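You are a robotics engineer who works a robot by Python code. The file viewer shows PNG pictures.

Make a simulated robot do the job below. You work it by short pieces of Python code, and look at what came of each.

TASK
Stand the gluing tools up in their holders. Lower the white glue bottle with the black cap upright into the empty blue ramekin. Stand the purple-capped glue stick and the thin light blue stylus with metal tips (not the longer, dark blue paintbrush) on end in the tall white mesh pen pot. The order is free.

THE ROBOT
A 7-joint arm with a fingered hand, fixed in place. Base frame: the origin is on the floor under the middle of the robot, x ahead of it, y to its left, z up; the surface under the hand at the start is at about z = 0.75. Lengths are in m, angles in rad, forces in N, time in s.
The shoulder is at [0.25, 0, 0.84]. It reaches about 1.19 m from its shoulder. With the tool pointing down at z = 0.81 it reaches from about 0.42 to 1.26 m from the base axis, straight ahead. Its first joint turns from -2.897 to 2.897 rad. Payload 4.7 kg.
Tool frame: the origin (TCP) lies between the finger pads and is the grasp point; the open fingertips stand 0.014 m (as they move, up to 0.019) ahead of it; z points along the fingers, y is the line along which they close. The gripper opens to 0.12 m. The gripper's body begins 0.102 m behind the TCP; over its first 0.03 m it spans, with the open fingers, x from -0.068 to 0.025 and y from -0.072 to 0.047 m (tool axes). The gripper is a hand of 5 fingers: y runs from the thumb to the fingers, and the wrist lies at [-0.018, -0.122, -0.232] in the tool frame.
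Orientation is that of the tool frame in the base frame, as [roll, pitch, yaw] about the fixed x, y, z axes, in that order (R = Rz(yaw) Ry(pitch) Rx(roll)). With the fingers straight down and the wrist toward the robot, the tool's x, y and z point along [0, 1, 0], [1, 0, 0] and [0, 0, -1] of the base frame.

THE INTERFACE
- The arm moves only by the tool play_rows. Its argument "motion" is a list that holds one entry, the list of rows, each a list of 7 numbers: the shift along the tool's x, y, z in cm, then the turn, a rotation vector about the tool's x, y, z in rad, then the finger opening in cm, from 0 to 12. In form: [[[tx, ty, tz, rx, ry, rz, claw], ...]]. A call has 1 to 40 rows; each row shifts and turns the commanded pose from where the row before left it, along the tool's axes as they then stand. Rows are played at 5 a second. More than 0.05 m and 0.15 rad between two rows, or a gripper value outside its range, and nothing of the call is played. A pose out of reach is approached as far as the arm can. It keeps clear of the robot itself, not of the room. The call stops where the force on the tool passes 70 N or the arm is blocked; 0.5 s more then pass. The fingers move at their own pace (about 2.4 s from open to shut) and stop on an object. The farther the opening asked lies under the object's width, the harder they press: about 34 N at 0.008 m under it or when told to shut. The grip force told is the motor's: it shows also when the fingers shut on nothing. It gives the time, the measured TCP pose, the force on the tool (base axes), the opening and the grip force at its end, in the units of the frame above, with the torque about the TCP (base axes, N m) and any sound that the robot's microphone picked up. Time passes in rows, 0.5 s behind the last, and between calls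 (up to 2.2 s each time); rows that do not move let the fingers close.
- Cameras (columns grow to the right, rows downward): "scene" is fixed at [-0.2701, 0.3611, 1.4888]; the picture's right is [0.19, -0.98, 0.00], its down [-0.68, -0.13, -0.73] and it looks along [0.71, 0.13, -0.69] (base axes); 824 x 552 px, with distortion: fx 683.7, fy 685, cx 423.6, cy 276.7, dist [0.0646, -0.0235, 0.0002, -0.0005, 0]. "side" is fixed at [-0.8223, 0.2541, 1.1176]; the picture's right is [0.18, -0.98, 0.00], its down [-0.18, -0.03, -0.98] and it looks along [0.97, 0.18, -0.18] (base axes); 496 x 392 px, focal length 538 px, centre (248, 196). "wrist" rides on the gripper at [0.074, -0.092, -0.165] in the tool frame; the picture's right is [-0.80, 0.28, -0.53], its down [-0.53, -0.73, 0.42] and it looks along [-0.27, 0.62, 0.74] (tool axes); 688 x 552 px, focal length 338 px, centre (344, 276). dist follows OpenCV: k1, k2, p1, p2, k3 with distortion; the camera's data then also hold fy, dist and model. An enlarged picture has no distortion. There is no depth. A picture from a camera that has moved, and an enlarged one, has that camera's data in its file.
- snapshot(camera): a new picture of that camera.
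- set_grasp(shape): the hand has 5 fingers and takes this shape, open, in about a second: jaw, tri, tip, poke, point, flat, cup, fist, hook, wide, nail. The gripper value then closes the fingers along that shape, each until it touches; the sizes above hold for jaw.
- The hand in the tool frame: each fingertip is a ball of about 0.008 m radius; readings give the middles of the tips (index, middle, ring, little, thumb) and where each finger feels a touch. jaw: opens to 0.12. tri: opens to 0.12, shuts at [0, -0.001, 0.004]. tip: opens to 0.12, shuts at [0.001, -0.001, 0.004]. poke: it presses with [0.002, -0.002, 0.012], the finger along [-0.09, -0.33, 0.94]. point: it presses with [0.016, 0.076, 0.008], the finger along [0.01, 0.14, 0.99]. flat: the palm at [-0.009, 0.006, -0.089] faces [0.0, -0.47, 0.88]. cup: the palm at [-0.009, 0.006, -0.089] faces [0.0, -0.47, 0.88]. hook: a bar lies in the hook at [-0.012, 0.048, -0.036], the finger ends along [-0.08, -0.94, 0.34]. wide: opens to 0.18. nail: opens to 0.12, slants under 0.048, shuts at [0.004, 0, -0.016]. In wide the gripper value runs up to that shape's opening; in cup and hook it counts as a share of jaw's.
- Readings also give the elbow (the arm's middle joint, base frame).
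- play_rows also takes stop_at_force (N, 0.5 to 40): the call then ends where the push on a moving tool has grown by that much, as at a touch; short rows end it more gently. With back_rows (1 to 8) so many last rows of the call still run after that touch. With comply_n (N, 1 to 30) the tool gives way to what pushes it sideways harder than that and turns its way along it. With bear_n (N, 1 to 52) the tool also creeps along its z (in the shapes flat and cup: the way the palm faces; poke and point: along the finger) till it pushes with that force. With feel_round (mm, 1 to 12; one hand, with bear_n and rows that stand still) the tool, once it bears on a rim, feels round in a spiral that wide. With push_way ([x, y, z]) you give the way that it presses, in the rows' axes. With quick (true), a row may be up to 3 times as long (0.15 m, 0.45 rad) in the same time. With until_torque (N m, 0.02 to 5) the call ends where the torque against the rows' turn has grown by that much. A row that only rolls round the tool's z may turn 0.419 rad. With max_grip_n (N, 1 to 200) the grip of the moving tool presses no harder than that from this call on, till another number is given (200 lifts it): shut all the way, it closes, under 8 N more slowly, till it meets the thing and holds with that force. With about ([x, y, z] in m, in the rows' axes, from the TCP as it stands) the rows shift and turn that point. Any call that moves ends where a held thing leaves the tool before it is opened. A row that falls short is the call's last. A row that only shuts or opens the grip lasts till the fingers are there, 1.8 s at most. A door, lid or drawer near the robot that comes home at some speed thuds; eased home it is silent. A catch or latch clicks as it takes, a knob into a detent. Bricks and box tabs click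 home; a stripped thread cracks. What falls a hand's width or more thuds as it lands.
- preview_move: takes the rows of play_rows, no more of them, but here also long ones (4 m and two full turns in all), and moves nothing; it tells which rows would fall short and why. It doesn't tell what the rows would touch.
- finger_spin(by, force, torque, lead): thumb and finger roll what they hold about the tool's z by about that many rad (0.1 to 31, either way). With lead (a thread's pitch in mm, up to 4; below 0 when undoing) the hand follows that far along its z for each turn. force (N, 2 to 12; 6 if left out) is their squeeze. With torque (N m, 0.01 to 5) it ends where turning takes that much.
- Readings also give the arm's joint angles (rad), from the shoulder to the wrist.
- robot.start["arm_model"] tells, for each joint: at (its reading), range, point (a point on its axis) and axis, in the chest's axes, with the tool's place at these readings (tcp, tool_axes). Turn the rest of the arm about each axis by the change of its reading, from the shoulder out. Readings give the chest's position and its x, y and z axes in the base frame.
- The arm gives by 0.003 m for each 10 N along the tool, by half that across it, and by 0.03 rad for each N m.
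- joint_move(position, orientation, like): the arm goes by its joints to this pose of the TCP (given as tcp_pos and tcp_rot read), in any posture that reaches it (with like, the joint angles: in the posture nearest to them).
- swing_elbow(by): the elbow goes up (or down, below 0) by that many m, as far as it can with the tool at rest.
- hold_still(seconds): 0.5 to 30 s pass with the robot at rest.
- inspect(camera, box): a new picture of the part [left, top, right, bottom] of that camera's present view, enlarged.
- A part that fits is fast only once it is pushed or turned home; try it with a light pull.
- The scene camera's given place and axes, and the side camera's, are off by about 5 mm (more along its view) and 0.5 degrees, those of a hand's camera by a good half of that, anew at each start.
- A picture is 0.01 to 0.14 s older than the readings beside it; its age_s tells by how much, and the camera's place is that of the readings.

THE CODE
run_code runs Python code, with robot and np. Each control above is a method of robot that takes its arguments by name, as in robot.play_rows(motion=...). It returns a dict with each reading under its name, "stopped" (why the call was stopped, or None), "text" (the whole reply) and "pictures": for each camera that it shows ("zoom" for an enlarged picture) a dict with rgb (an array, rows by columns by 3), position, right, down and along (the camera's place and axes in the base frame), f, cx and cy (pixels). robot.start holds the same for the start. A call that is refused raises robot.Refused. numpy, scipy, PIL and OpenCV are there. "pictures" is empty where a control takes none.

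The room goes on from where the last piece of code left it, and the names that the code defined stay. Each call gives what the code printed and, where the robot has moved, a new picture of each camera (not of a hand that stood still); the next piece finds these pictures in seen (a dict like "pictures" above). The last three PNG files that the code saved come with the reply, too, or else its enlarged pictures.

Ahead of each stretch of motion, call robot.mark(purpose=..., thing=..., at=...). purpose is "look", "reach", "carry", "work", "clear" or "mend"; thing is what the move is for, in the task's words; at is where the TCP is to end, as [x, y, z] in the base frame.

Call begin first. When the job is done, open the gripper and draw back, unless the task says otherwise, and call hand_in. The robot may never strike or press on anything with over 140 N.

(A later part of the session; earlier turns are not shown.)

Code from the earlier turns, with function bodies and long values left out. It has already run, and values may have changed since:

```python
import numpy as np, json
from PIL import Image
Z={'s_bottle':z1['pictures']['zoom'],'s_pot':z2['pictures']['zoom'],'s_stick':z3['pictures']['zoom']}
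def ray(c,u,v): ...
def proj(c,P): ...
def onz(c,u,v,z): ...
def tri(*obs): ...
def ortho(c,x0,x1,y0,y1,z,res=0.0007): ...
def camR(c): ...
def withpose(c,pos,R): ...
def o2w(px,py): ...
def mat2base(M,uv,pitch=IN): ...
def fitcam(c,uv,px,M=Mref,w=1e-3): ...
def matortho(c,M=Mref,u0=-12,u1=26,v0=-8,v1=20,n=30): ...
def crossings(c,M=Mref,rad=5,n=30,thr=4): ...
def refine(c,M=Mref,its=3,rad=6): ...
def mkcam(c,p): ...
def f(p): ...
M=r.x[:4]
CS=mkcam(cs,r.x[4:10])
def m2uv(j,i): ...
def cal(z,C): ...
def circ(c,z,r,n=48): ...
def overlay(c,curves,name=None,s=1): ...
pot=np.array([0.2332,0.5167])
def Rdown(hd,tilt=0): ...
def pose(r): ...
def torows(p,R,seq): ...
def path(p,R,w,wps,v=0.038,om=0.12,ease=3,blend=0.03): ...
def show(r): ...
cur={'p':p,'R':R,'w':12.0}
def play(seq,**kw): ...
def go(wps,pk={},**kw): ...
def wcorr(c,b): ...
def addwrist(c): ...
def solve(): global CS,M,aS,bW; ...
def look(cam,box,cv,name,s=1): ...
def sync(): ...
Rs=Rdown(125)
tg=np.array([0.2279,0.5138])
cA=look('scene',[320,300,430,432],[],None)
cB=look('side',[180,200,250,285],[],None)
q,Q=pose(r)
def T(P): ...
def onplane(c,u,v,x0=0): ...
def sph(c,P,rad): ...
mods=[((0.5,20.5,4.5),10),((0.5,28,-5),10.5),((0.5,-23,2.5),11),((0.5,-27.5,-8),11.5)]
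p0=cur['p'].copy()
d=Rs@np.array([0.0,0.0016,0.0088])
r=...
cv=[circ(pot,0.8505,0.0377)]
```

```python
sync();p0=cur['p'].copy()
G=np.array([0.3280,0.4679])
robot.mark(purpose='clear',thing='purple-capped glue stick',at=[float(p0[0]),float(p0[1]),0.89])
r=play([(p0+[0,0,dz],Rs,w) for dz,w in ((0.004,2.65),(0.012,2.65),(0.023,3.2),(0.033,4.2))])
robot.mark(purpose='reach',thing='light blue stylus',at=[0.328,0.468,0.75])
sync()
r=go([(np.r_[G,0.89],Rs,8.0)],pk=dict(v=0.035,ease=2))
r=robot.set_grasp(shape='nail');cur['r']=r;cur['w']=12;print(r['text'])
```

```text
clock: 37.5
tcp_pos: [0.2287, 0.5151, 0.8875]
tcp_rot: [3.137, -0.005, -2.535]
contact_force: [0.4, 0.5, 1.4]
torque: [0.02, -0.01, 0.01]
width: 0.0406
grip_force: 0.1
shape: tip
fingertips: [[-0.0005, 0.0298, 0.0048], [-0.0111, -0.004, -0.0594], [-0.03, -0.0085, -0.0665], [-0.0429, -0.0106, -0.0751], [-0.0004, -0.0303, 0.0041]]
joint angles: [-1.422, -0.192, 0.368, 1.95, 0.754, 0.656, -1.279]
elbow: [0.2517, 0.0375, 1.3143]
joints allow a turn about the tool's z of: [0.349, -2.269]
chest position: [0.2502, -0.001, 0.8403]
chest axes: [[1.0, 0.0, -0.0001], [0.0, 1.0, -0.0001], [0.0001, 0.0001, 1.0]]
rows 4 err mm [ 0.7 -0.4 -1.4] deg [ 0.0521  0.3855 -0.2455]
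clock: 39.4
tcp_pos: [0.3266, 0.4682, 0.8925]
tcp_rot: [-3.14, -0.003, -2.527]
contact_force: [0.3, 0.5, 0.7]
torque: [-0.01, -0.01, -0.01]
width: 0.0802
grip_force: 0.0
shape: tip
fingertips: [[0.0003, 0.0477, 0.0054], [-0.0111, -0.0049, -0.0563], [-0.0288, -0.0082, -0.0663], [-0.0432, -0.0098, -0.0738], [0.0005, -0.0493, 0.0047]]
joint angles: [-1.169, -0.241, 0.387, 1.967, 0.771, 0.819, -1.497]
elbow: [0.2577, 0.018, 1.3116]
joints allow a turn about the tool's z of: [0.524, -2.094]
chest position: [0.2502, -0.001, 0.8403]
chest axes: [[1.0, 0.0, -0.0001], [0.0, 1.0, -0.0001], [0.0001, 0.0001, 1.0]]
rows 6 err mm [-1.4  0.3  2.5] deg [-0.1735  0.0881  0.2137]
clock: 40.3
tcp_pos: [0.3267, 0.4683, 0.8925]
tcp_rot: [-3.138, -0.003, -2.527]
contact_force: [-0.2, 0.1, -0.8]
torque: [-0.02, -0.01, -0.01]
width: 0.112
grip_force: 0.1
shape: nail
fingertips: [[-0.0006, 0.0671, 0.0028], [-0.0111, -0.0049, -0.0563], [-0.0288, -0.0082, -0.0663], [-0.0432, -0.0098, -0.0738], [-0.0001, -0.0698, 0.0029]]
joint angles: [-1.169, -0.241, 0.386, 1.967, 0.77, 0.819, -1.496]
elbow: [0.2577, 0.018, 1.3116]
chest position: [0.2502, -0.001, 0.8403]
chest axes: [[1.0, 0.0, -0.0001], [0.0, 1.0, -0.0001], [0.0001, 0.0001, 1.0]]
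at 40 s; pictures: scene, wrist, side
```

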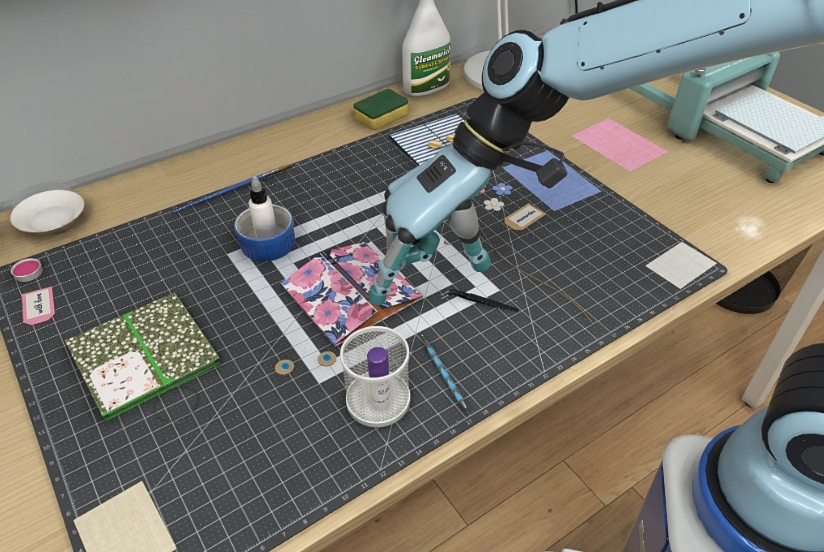

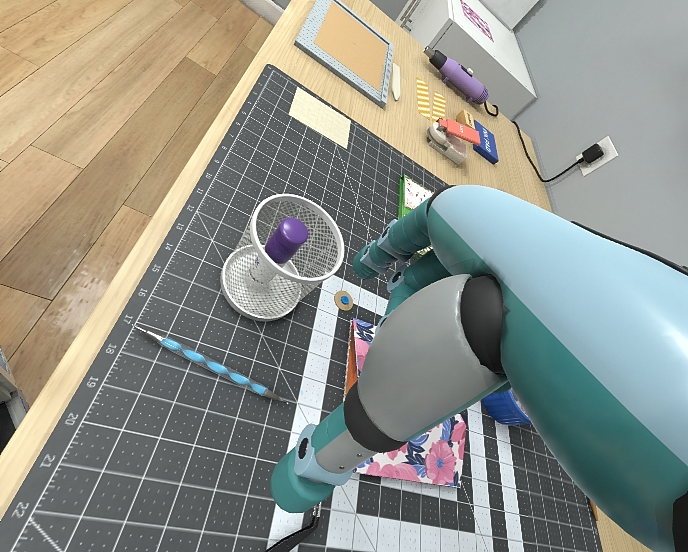

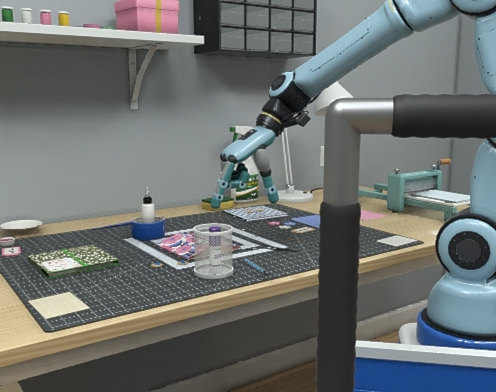

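```python
w3=seen['wrist'];c2=addwrist(w3);x=solve()
zz=robot.inspect(camera='wrist',box=[125,300,305,430])['pictures']['zoom'];Z['w_sty2']=cal(zz,c2)
F=np.array([0.3489,0.4812,0.7565]);N=np.array([0.2309,0.3985,0.7565]);u=(N-F)/np.linalg.norm(N-F);n=np.array([-u[1],u[0],0])
cv=[np.array([F,N])]+[np.array([F+u*s-n*0.0045,F+u*s+n*0.0045]) for s in np.arange(0,0.145,0.01)]
overlay(Z['w_sty2'],cv,'ov1.png',s=2);overlay(Z['w_sty'],cv,'ov2.png',s=2)
print('pot in tool frame at grasp',(np.r_[pot,0.85]-np.r_[G,0.746])@Rs)
```

```text
n 116 0.10493443374075553 [ 0.0001 -0.0025 -0.0008] [ 0.0298  0.0836 -0.0412]
M [ 0.2457  0.601   0.7541 -0.7843] dM [-0.0001  0.0012  0.0018 -0.0011] b [-0.0002 -0.0004 -0.002   0.0009  0.0005  0.0015]
[[ 0.0002  0.      0.0016 -0.      0.0001 -0.0001]
 [-0.0004 -0.0003 -0.0005 -0.0002 -0.0006  0.0004]
 [ 0.0002  0.0001 -0.0004 -0.0001  0.0009  0.0005]
 [-0.0001  0.0001 -0.0006 -0.0002 -0.0001 -0.0009]]
pot in tool frame at grasp [ 0.0497  0.0943 -0.104 ]
at 42 s; pictures: ov1.png, ov2.png
```

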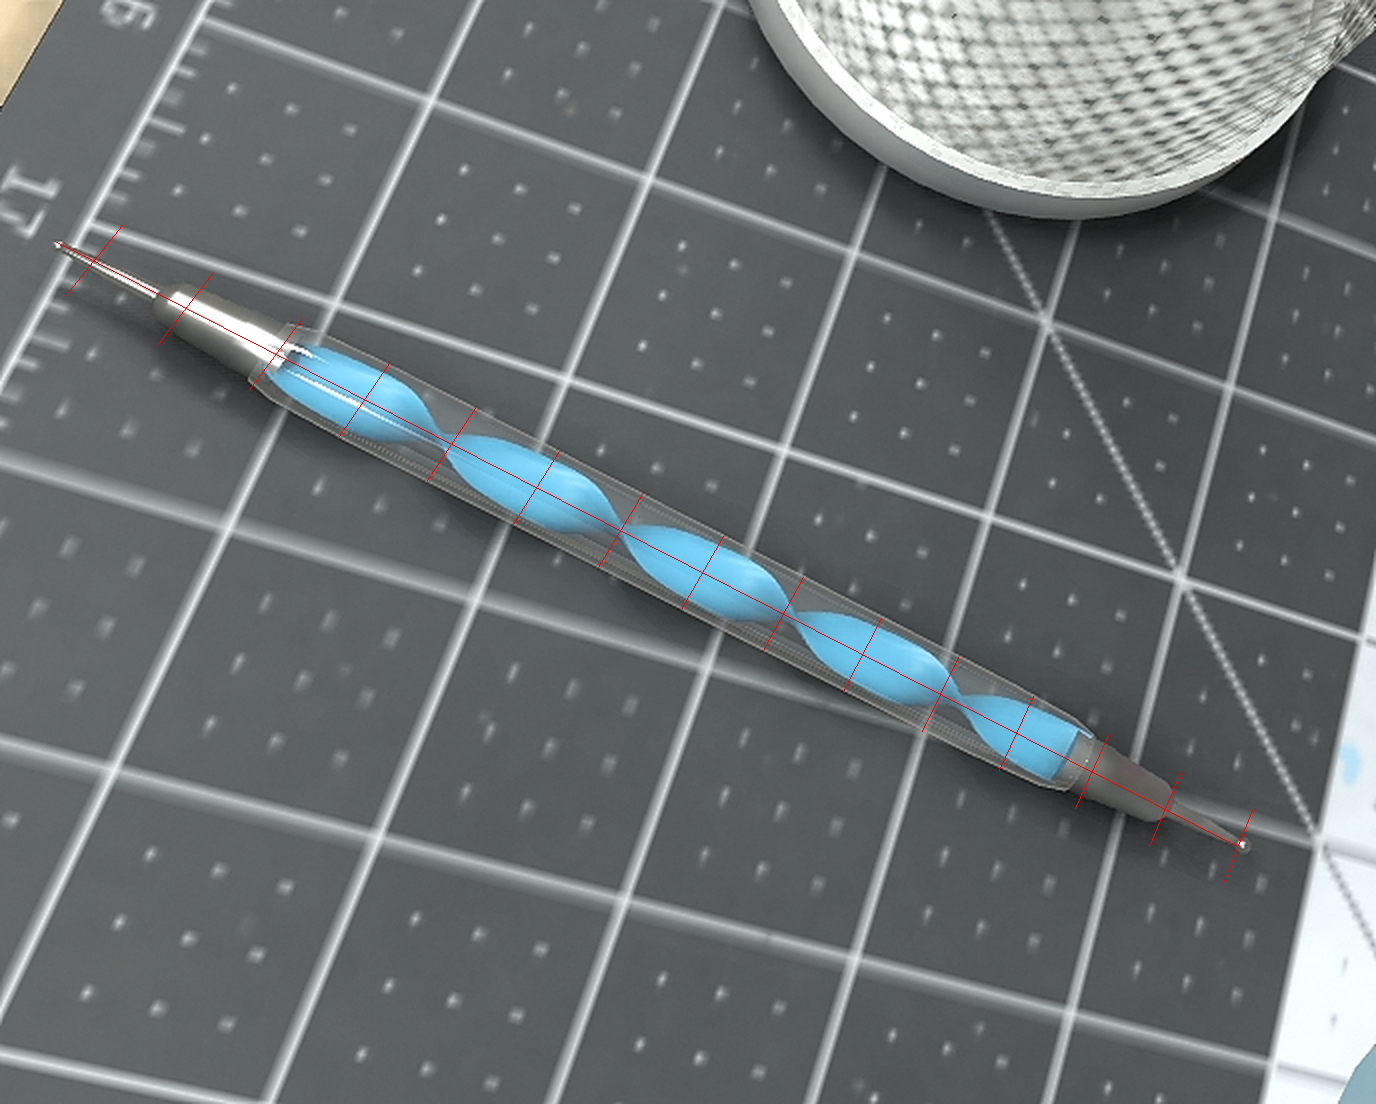

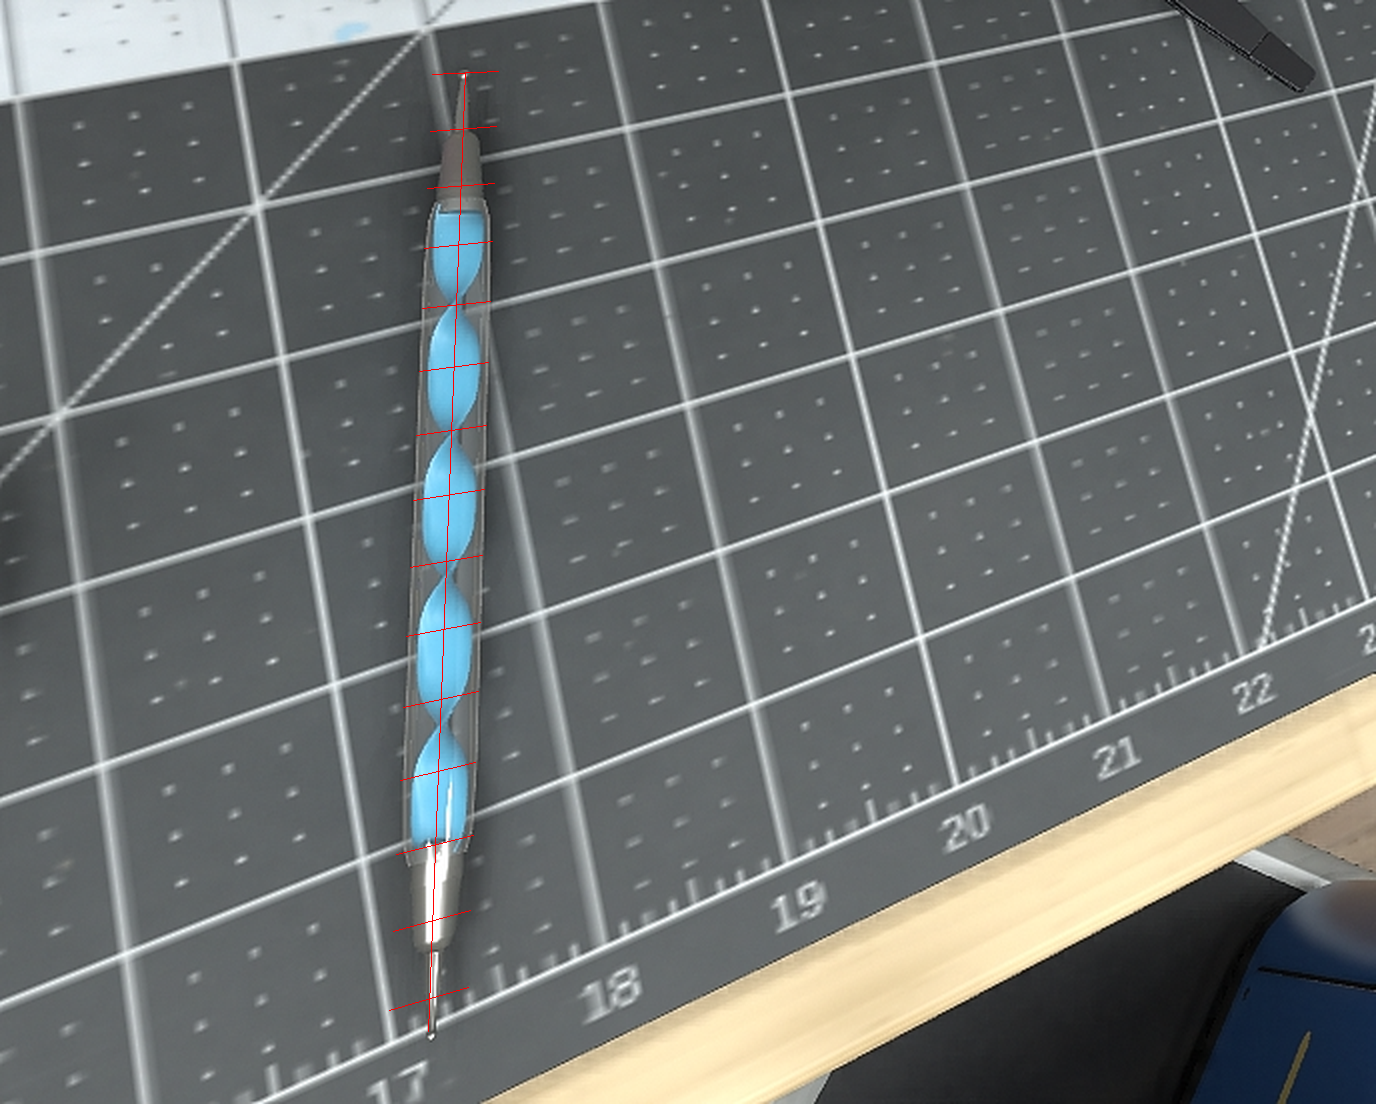

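```python
sync();p0=cur['p'].copy()
Gs=(F+u*0.030)[:2]+np.array([-0.0002,0.0013])
g=np.r_[Gs,0.770]-Rs@np.array([0.004,0,0])
robot.mark(purpose='reach',thing='light blue stylus',at=[float(g[0]),float(g[1]),0.748])
ss=[0.02,0.07,0.15,0.26,0.38,0.50,0.62,0.74,0.85,0.94,1.0]
ws=[11,10,9,8,7,6,5,4,3,2.2,1.9]
r=play([(p0+(g-p0)*s,Rs,w) for s,w in zip(ss,ws)])
q,Q=pose(r);tips=(q+np.array(r['fingertips'])@Q.T)[[0,4]]
cv=[circ(t[:2],t[2],0.008) for t in tips]
look('scene',[385,300,485,410],cv,'ov1.png');look('side',[215,215,285,280],cv,'ov2.png',2);look('wrist',[250,270,430,440],cv,'ov3.png');
```

```text
clock: 45.2
tcp_pos: [0.3266, 0.4666, 0.7681]
tcp_rot: [3.137, 0.002, -2.527]
contact_force: [0.2, -0.3, -0.5]
torque: [0.0, 0.04, 0.01]
width: 0.0212
grip_force: 0.0
shape: nail
fingertips: [[0.0042, 0.0182, -0.0157], [-0.0098, -0.0045, -0.0561], [-0.0288, -0.0082, -0.0663], [-0.0432, -0.0098, -0.0738], [0.0023, -0.0198, -0.0173]]
joint angles: [-1.164, -0.206, 0.6, 1.997, 1.025, 0.646, -1.836]
elbow: [0.2818, 0.0759, 1.2889]
joints allow a turn about the tool's z of: [3.316, -2.094]
chest position: [0.2502, -0.001, 0.8403]
chest axes: [[1.0, 0.0, -0.0001], [0.0, 1.0, -0.0001], [0.0001, 0.0001, 1.0]]
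rows 11 err mm [-0.8094 -0.9765 -1.9   ] deg [0.2812 0.0576 0.2138]
at 45 s; pictures: scene, wrist, side, ov1.png, ov2.png, ov3.png
```

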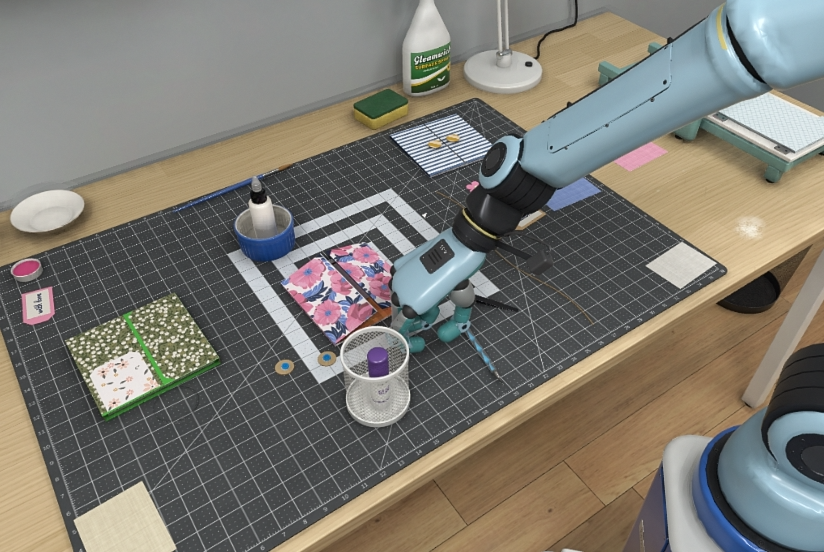

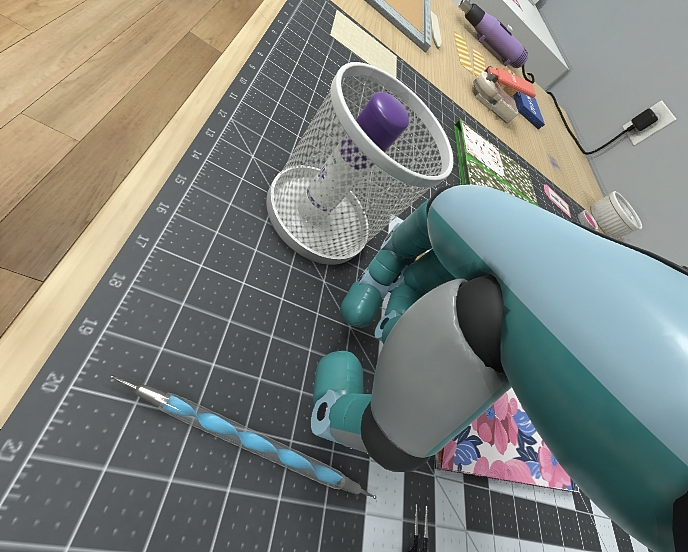

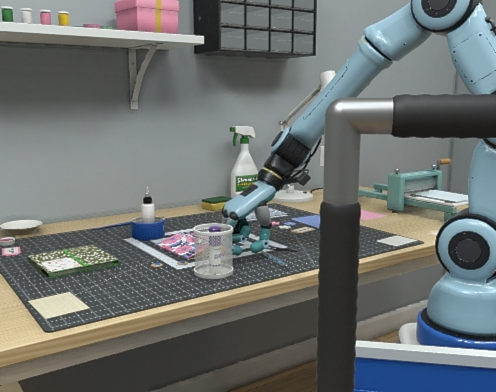

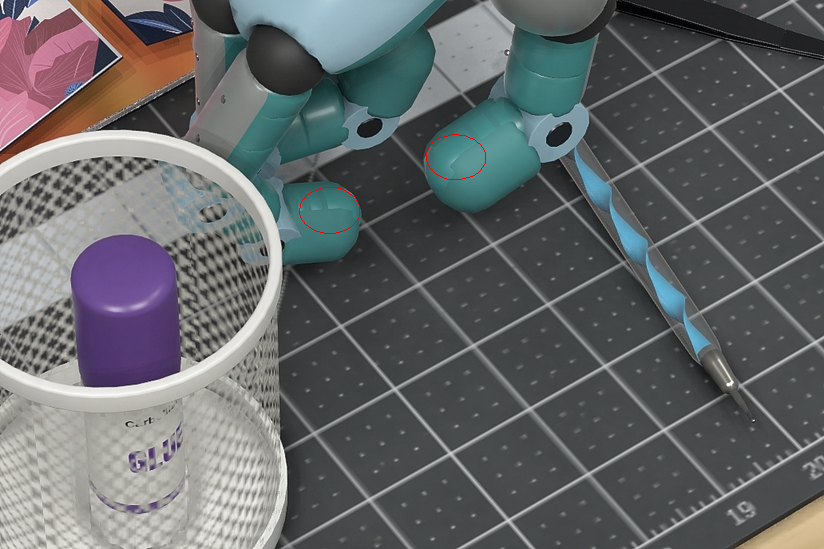

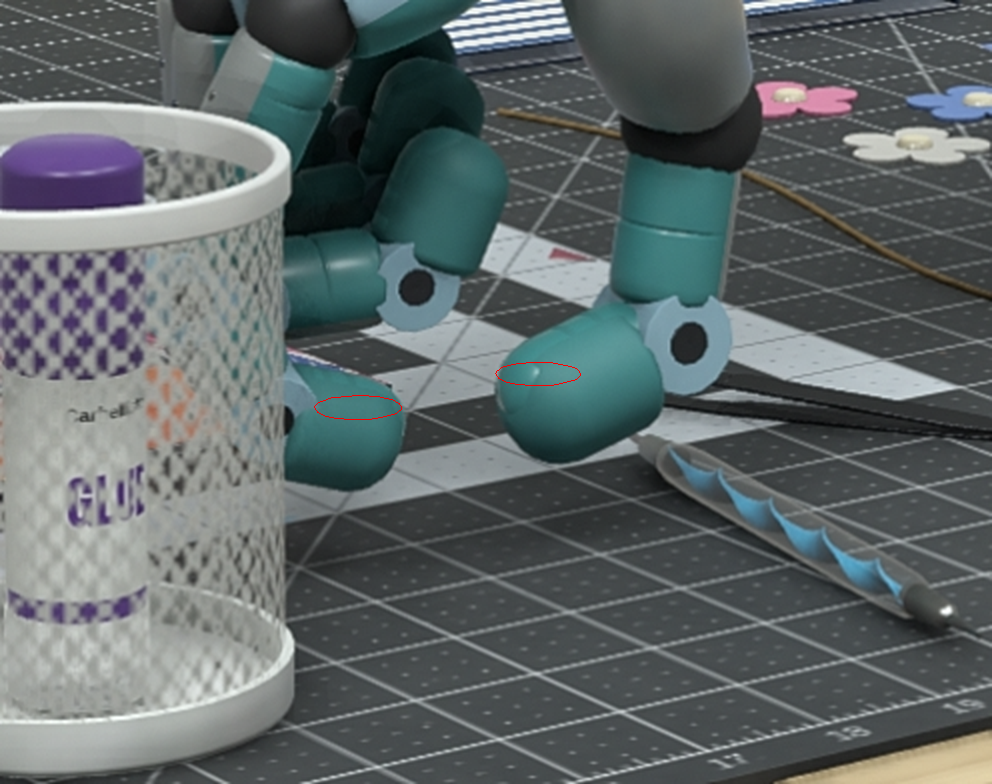

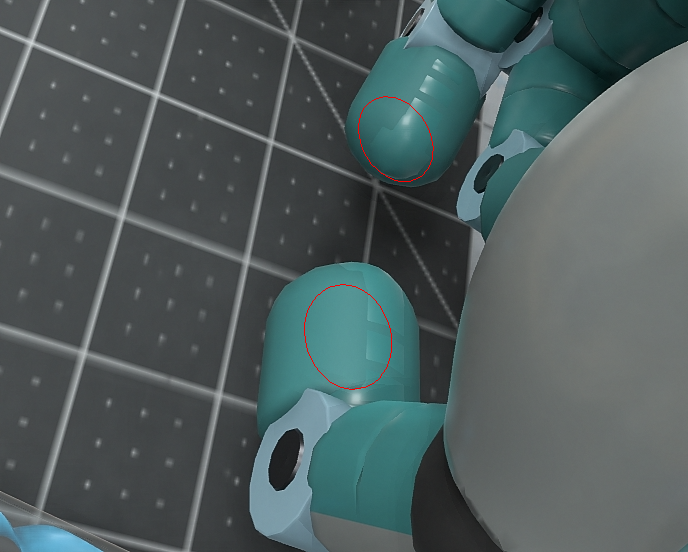

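```python
a=robot.snapshot(camera='wrist');w4=a['pictures']['wrist'];print(a['text'])
print(np.abs(w4['rgb'].astype(float)-seen['wrist']['rgb']).mean())
c2=addwrist(w4);x=solve()
zz=robot.inspect(camera='wrist',box=[95,350,395,530])['pictures']['zoom'];Z['w_sty3']=cal(zz,c2)
overlay(Z['w_sty3'],[],'ov1.png',s=2)
Z['s_sty3']=look('scene',[430,270,540,395],[],'ov2.png')
Image.fromarray(matortho(cal(robot.snapshot(camera='scene')['pictures']['scene'],CS),M)).save('m_scene.png')
```

```text
taken
5.38754248118189
n 57 0.1308678420091454 [ 0.0011 -0.0034  0.0003] [0.0704 0.1926 0.0467]
M [ 0.2455  0.6011  0.754  -0.7844] dM [-0.0004  0.0013  0.0018 -0.0012] b [-0.0004 -0.0003 -0.0022  0.0013  0.0005  0.0017]
[[ 0.0002 -0.0001  0.0014 -0.0003  0.0004 -0.0002]
 [-0.0004 -0.0001 -0.0006 -0.0006 -0.0007  0.0003]
 [ 0.      0.0004 -0.0006 -0.      0.0007  0.0005]
 [-0.0004  0.0003 -0.0007 -0.0003 -0.0004 -0.001 ]
 [ 0.0005 -0.0006  0.0005  0.0004  0.0014  0.0003]]
at 45 s; pictures: ov1.png, ov2.png, m_scene.png
```

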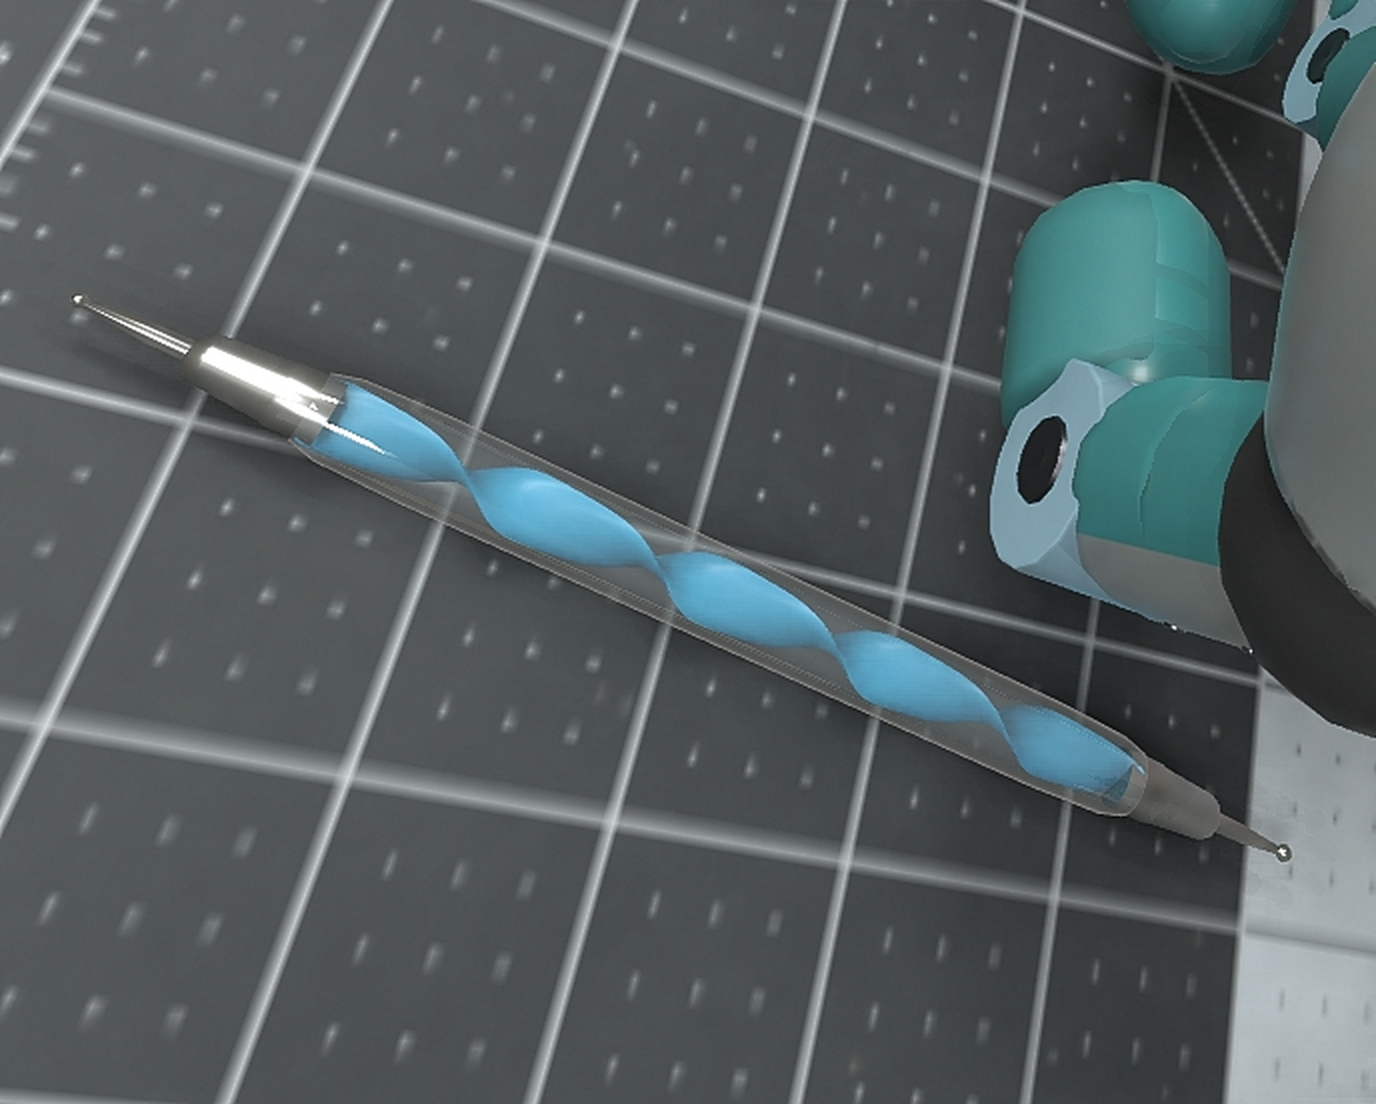

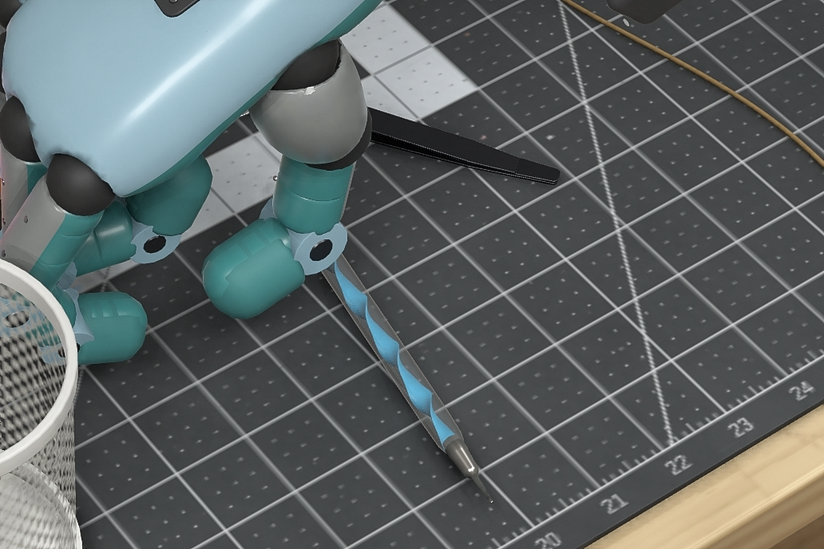

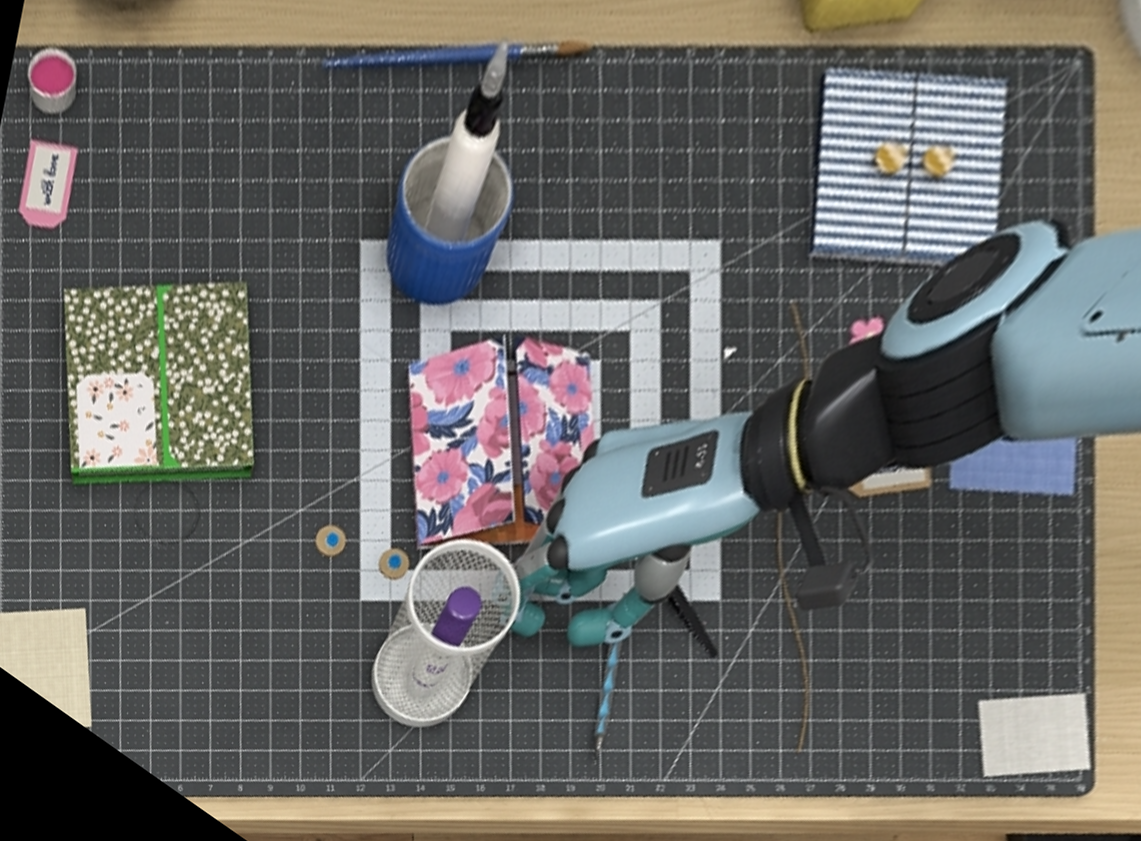

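```python
N2=onz(Z['w_sty3'],78/2,299/2,0.7565);F2=onz(Z['w_sty3'],1284/2,853/2,0.7565)
print(N2,F2,np.linalg.norm(N2-F2),tri((Z['w_sty3'],39,149.5),(Z['s_sty3'],491,500)))
u2=(N2-F2)/np.linalg.norm(N2-F2);hd=np.degrees(np.arctan2(-u2[1],-u2[0]))+90;print(hd)
R2=Rdown(hd)
G2=F2+u2*0.030
tw=mat2base(M,np.array([m2uv(626,556),m2uv(648,556),m2uv(670,590),m2uv(690,620),m2uv(714,655)]))
print('tweezers in tool frame',(tw-G2)@R2)
q,Q=pose(r)
cB=look('side',[215,215,285,280],[],None);cA=look('scene',[385,300,485,410],[],None)
for pt in [(355,489),(403,430),(495,392),(560,463),(662,405),(730,350)]: print(pt,onplane(cB,pt[0]/2,pt[1]/2,0.003))
print(T(tri((cA,559,134),(cB,689/2,342/2))[0]),T(tri((cA,369,127),(cB,416/2,287/2))[0]))
```

```text
[0.2863 0.3623 0.7565] [0.4043 0.4456 0.7565] 0.1444212850460662 (array([0.2863, 0.362 , 0.7567]), [0.0003, 0.0003])
125.20709682999285
tweezers in tool frame [[-0.065   0.0019  0.0043]
 [-0.0682 -0.0164  0.0043]
 [-0.0431 -0.0397  0.0043]
 [-0.021  -0.0608  0.0043]
 [ 0.0047 -0.0859  0.0043]]
(355, 489) [ 3.     18.128   0.3873]
(403, 430) [ 3.      8.35   -9.8151]
(495, 392) [  3.     -10.5915 -14.9313]
(560, 463) [  3.     -24.2756   0.5378]
(662, 405) [  3.     -45.7366  -8.2702]
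(730, 350) [  3.     -60.1426 -17.4261]
[ 0.0103 -0.047  -0.0223] [-0.0023  0.0036 -0.0355]
at 45 s; pictures: 069_zoom.png, 070_zoom.png
```

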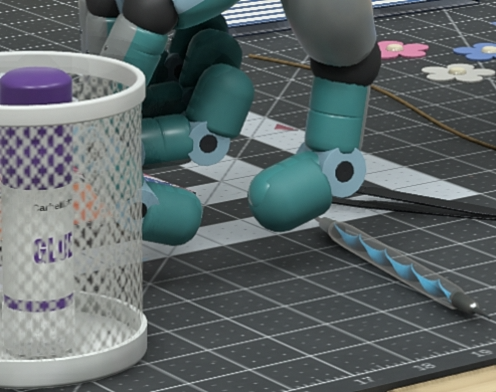

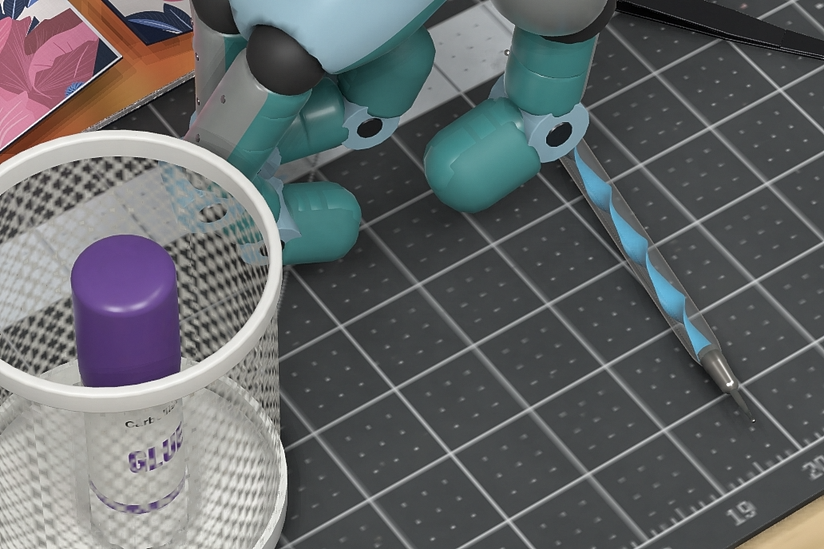

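```python
sync();p0=cur['p'].copy()
g=np.r_[G2[:2]+[-0.0007,0.0017],0.7585]-R2@np.array([0.0033,-0.0008,0])
robot.mark(purpose='mend',thing='light blue stylus',at=[float(v) for v in g])
r=go([(np.r_[p0[:2]+0.15*(g-p0)[:2],0.779],R2,1.9),(np.r_[g[:2],0.779],R2,1.9),(g,R2,1.9)],pk=dict(v=0.016,blend=0.010,ease=2))
q,Q=pose(r);tips=(q+np.array(r['fingertips'])@Q.T)[[0,4]]
cv=[circ(t[:2],t[2],0.008) for t in tips]
look('scene',[420,280,520,390],cv,'ov1.png');look('side',[235,215,305,280],cv,'ov2.png',2);c=look('wrist',[150,250,430,460],cv,'ov3.png');
```

```text
clock: 47.5
tcp_pos: [0.3837, 0.4313, 0.7604]
tcp_rot: [-3.137, -0.002, -2.528]
contact_force: [0.0, 0.2, 0.4]
torque: [0.0, -0.02, -0.01]
width: 0.0195
grip_force: 0.1
shape: nail
fingertips: [[0.0042, 0.0182, -0.0157], [-0.0098, -0.0045, -0.0561], [-0.0283, -0.0076, -0.0653], [-0.0432, -0.0097, -0.0739], [0.0035, -0.0191, -0.0164]]
joint angles: [-1.007, -0.187, 0.578, 2.025, 0.993, 0.721, -1.948]
elbow: [0.2966, 0.0734, 1.2883]
joints allow a turn about the tool's z of: [3.316, -1.92]
chest position: [0.2502, -0.001, 0.8403]
chest axes: [[1.0, 0.0, -0.0001], [0.0, 1.0, -0.0001], [0.0001, 0.0001, 1.0]]
rows 8 err mm [ 2.419  -1.2271  1.9   ] deg [-0.2811 -0.058  -0.0506]
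at 47 s; pictures: scene, wrist, side, ov1.png, ov2.png, ov3.png
```

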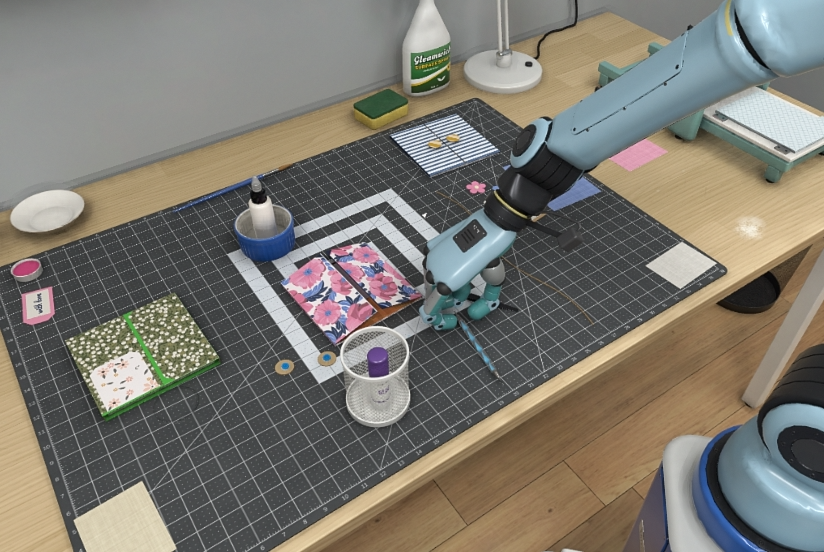

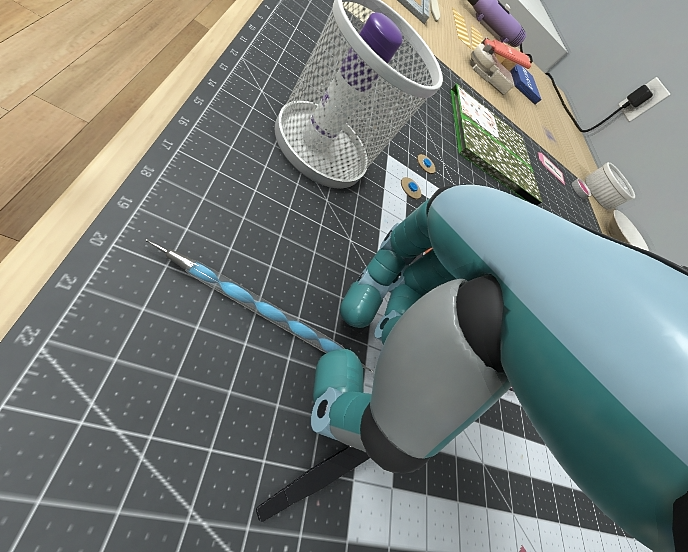

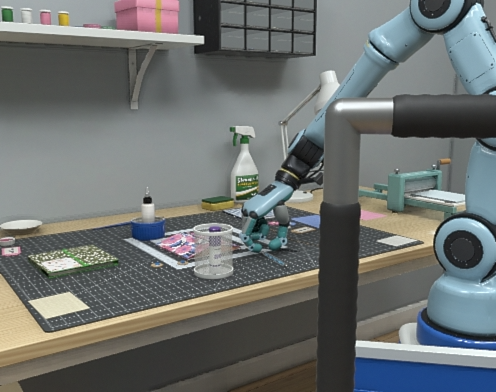

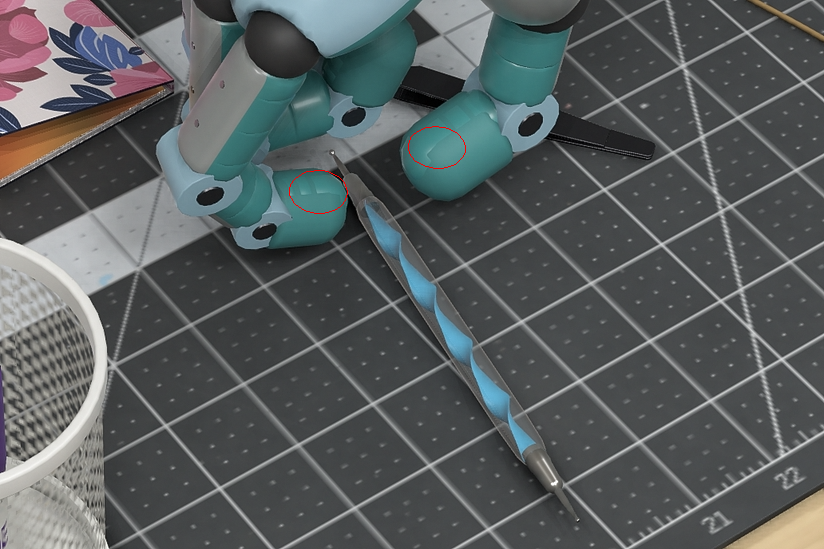

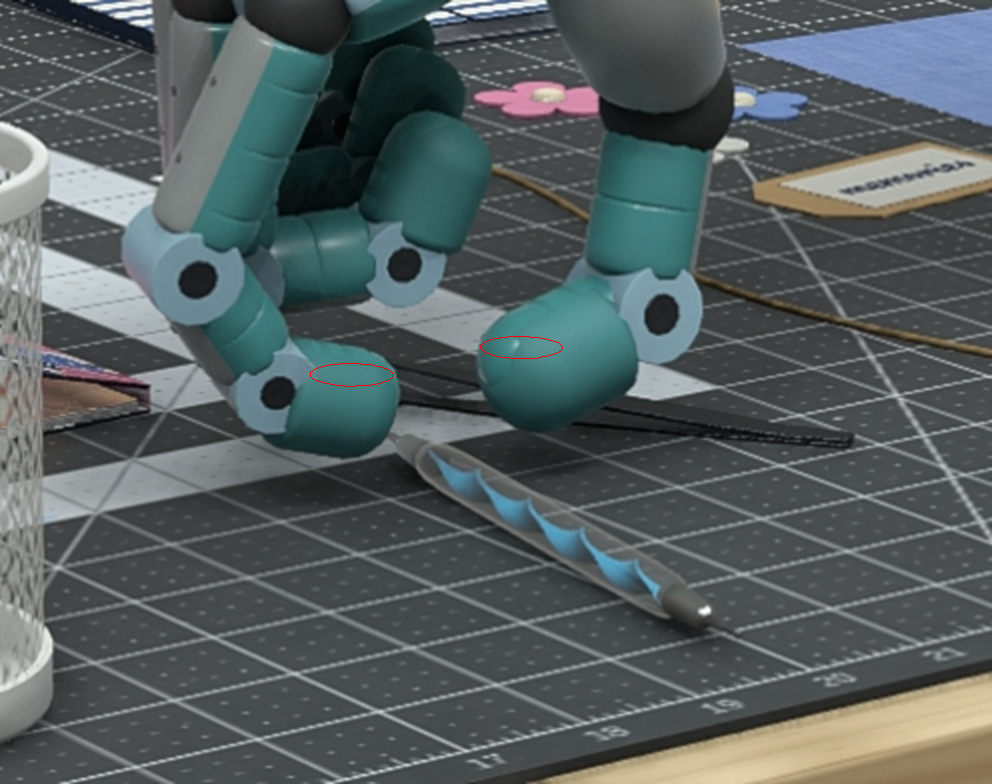

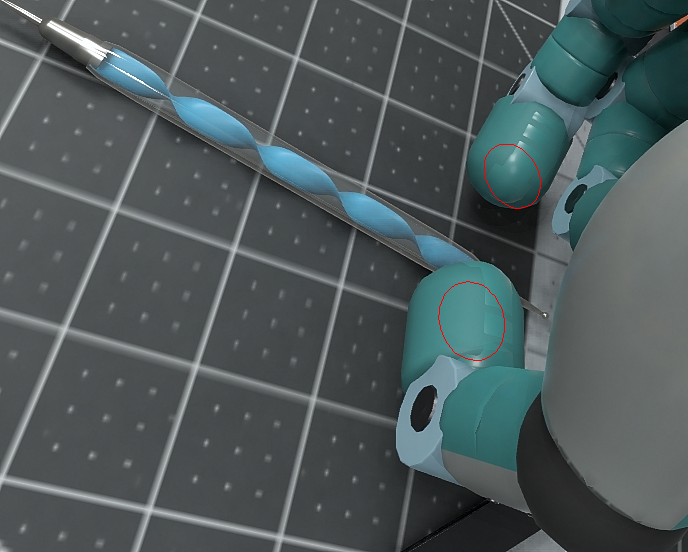

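```python
bW=x[10:16]
cwz=look('wrist',[150,250,430,460],[],None)
q,Q=pose(r)
print('far tip in tool',T(onz(cwz,545,315,0.7582))*1000,'barrel pts',T(onz(cwz,172,97,0.7582))*1000,T(onz(cwz,417,236,0.7582))*1000)
sync();p0=cur['p'].copy()
g2=p0+R2@np.array([0.001,0.0020,0.004])
robot.mark(purpose='reach',thing='light blue stylus',at=[float(g2[0]),float(g2[1]),0.752])
r=play([(g2,R2,1.9)]+[(g2,R2,1.9)]*4,bear_n=3)
```

```text
far tip in tool [-23.8191   0.2992   2.151 ] barrel pts [79.6343  0.6523  2.3563] [15.4037  1.3929  2.2244]
clock: 48.8
tcp_pos: [0.3801, 0.4341, 0.7509]
tcp_rot: [3.137, 0.003, -2.528]
contact_force: [-0.3, 0.2, 0.0]
mean force: [0.0, 0.15, -0.33]
torque: [0.03, 0.0, 0.0]
width: 0.0195
grip_force: 0.1
shape: nail
fingertips: [[0.0042, 0.0182, -0.0157], [-0.0098, -0.0045, -0.0561], [-0.0283, -0.0076, -0.0653], [-0.0432, -0.0097, -0.0739], [0.0035, -0.0191, -0.0164]]
joint angles: [-1.011, -0.185, 0.602, 2.021, 1.028, 0.709, -1.988]
elbow: [0.303, 0.0772, 1.286]
joints allow a turn about the tool's z of: [3.316, -1.92]
chest position: [0.2502, -0.001, 0.8403]
chest axes: [[1.0, 0.0, -0.0001], [0.0, 1.0, -0.0001], [0.0001, 0.0001, 1.0]]
rows 5 err mm [-1.6299  1.7424 -5.5   ] deg [ 0.3141  0.0111 -0.0504]
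at 49 s; pictures: scene, wrist, side, 076_zoom.png
```

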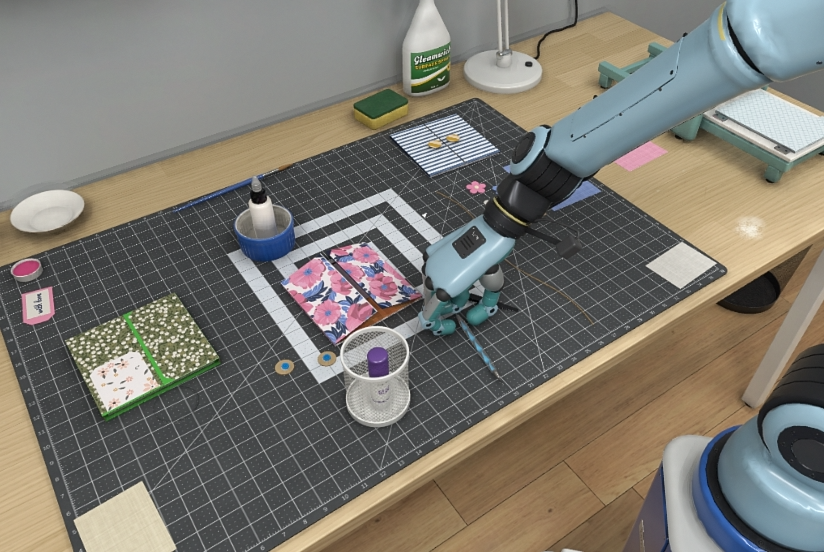

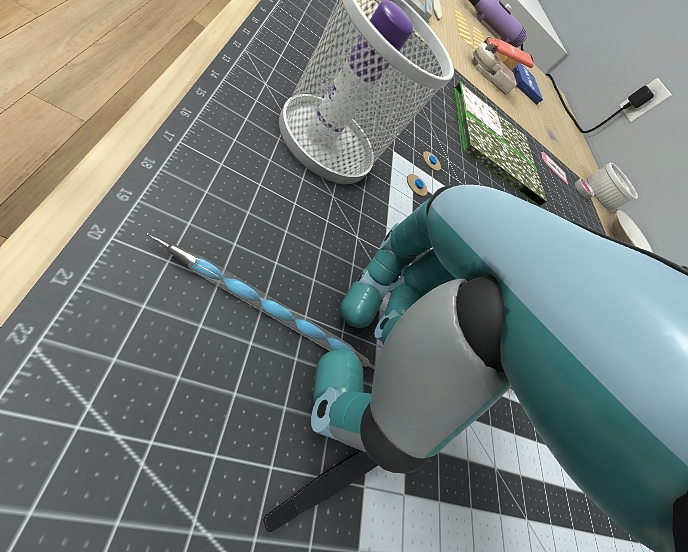

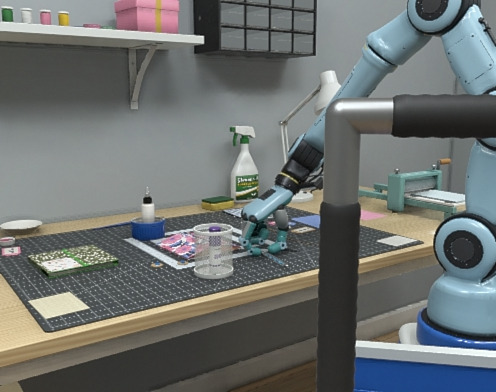

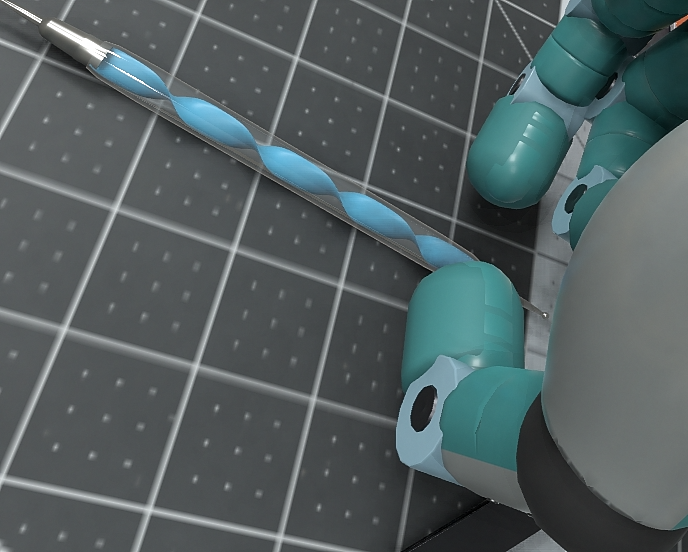

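```python
q,Q=pose(r)
cwz=look('wrist',[150,250,430,460],[],'ov3.png');cA=look('scene',[420,280,520,390],[],'ov1.png');cB=look('side',[235,225,295,275],[],'ov2.png',2)
c2,uv_,px_,e=refine(wcorr(seen['wrist'],bW),M,rad=8);c0=wcorr(seen['wrist'],bW);print(len(uv_),c2['position']-c0['position'])
Rrel=camR(c0)@camR(c2).T
for P in (F2,G2,N2): print(T(c0['position']+Rrel@(P-c2['position']))*1000)
```

```text
91 [ 0.0005  0.0007 -0.0019]
[-25.7383  -5.0922  -7.3596]
[ 4.2616 -5.0696 -7.4444]
[118.6824  -4.9835  -7.7677]
at 49 s; pictures: ov3.png, ov1.png, ov2.png
```

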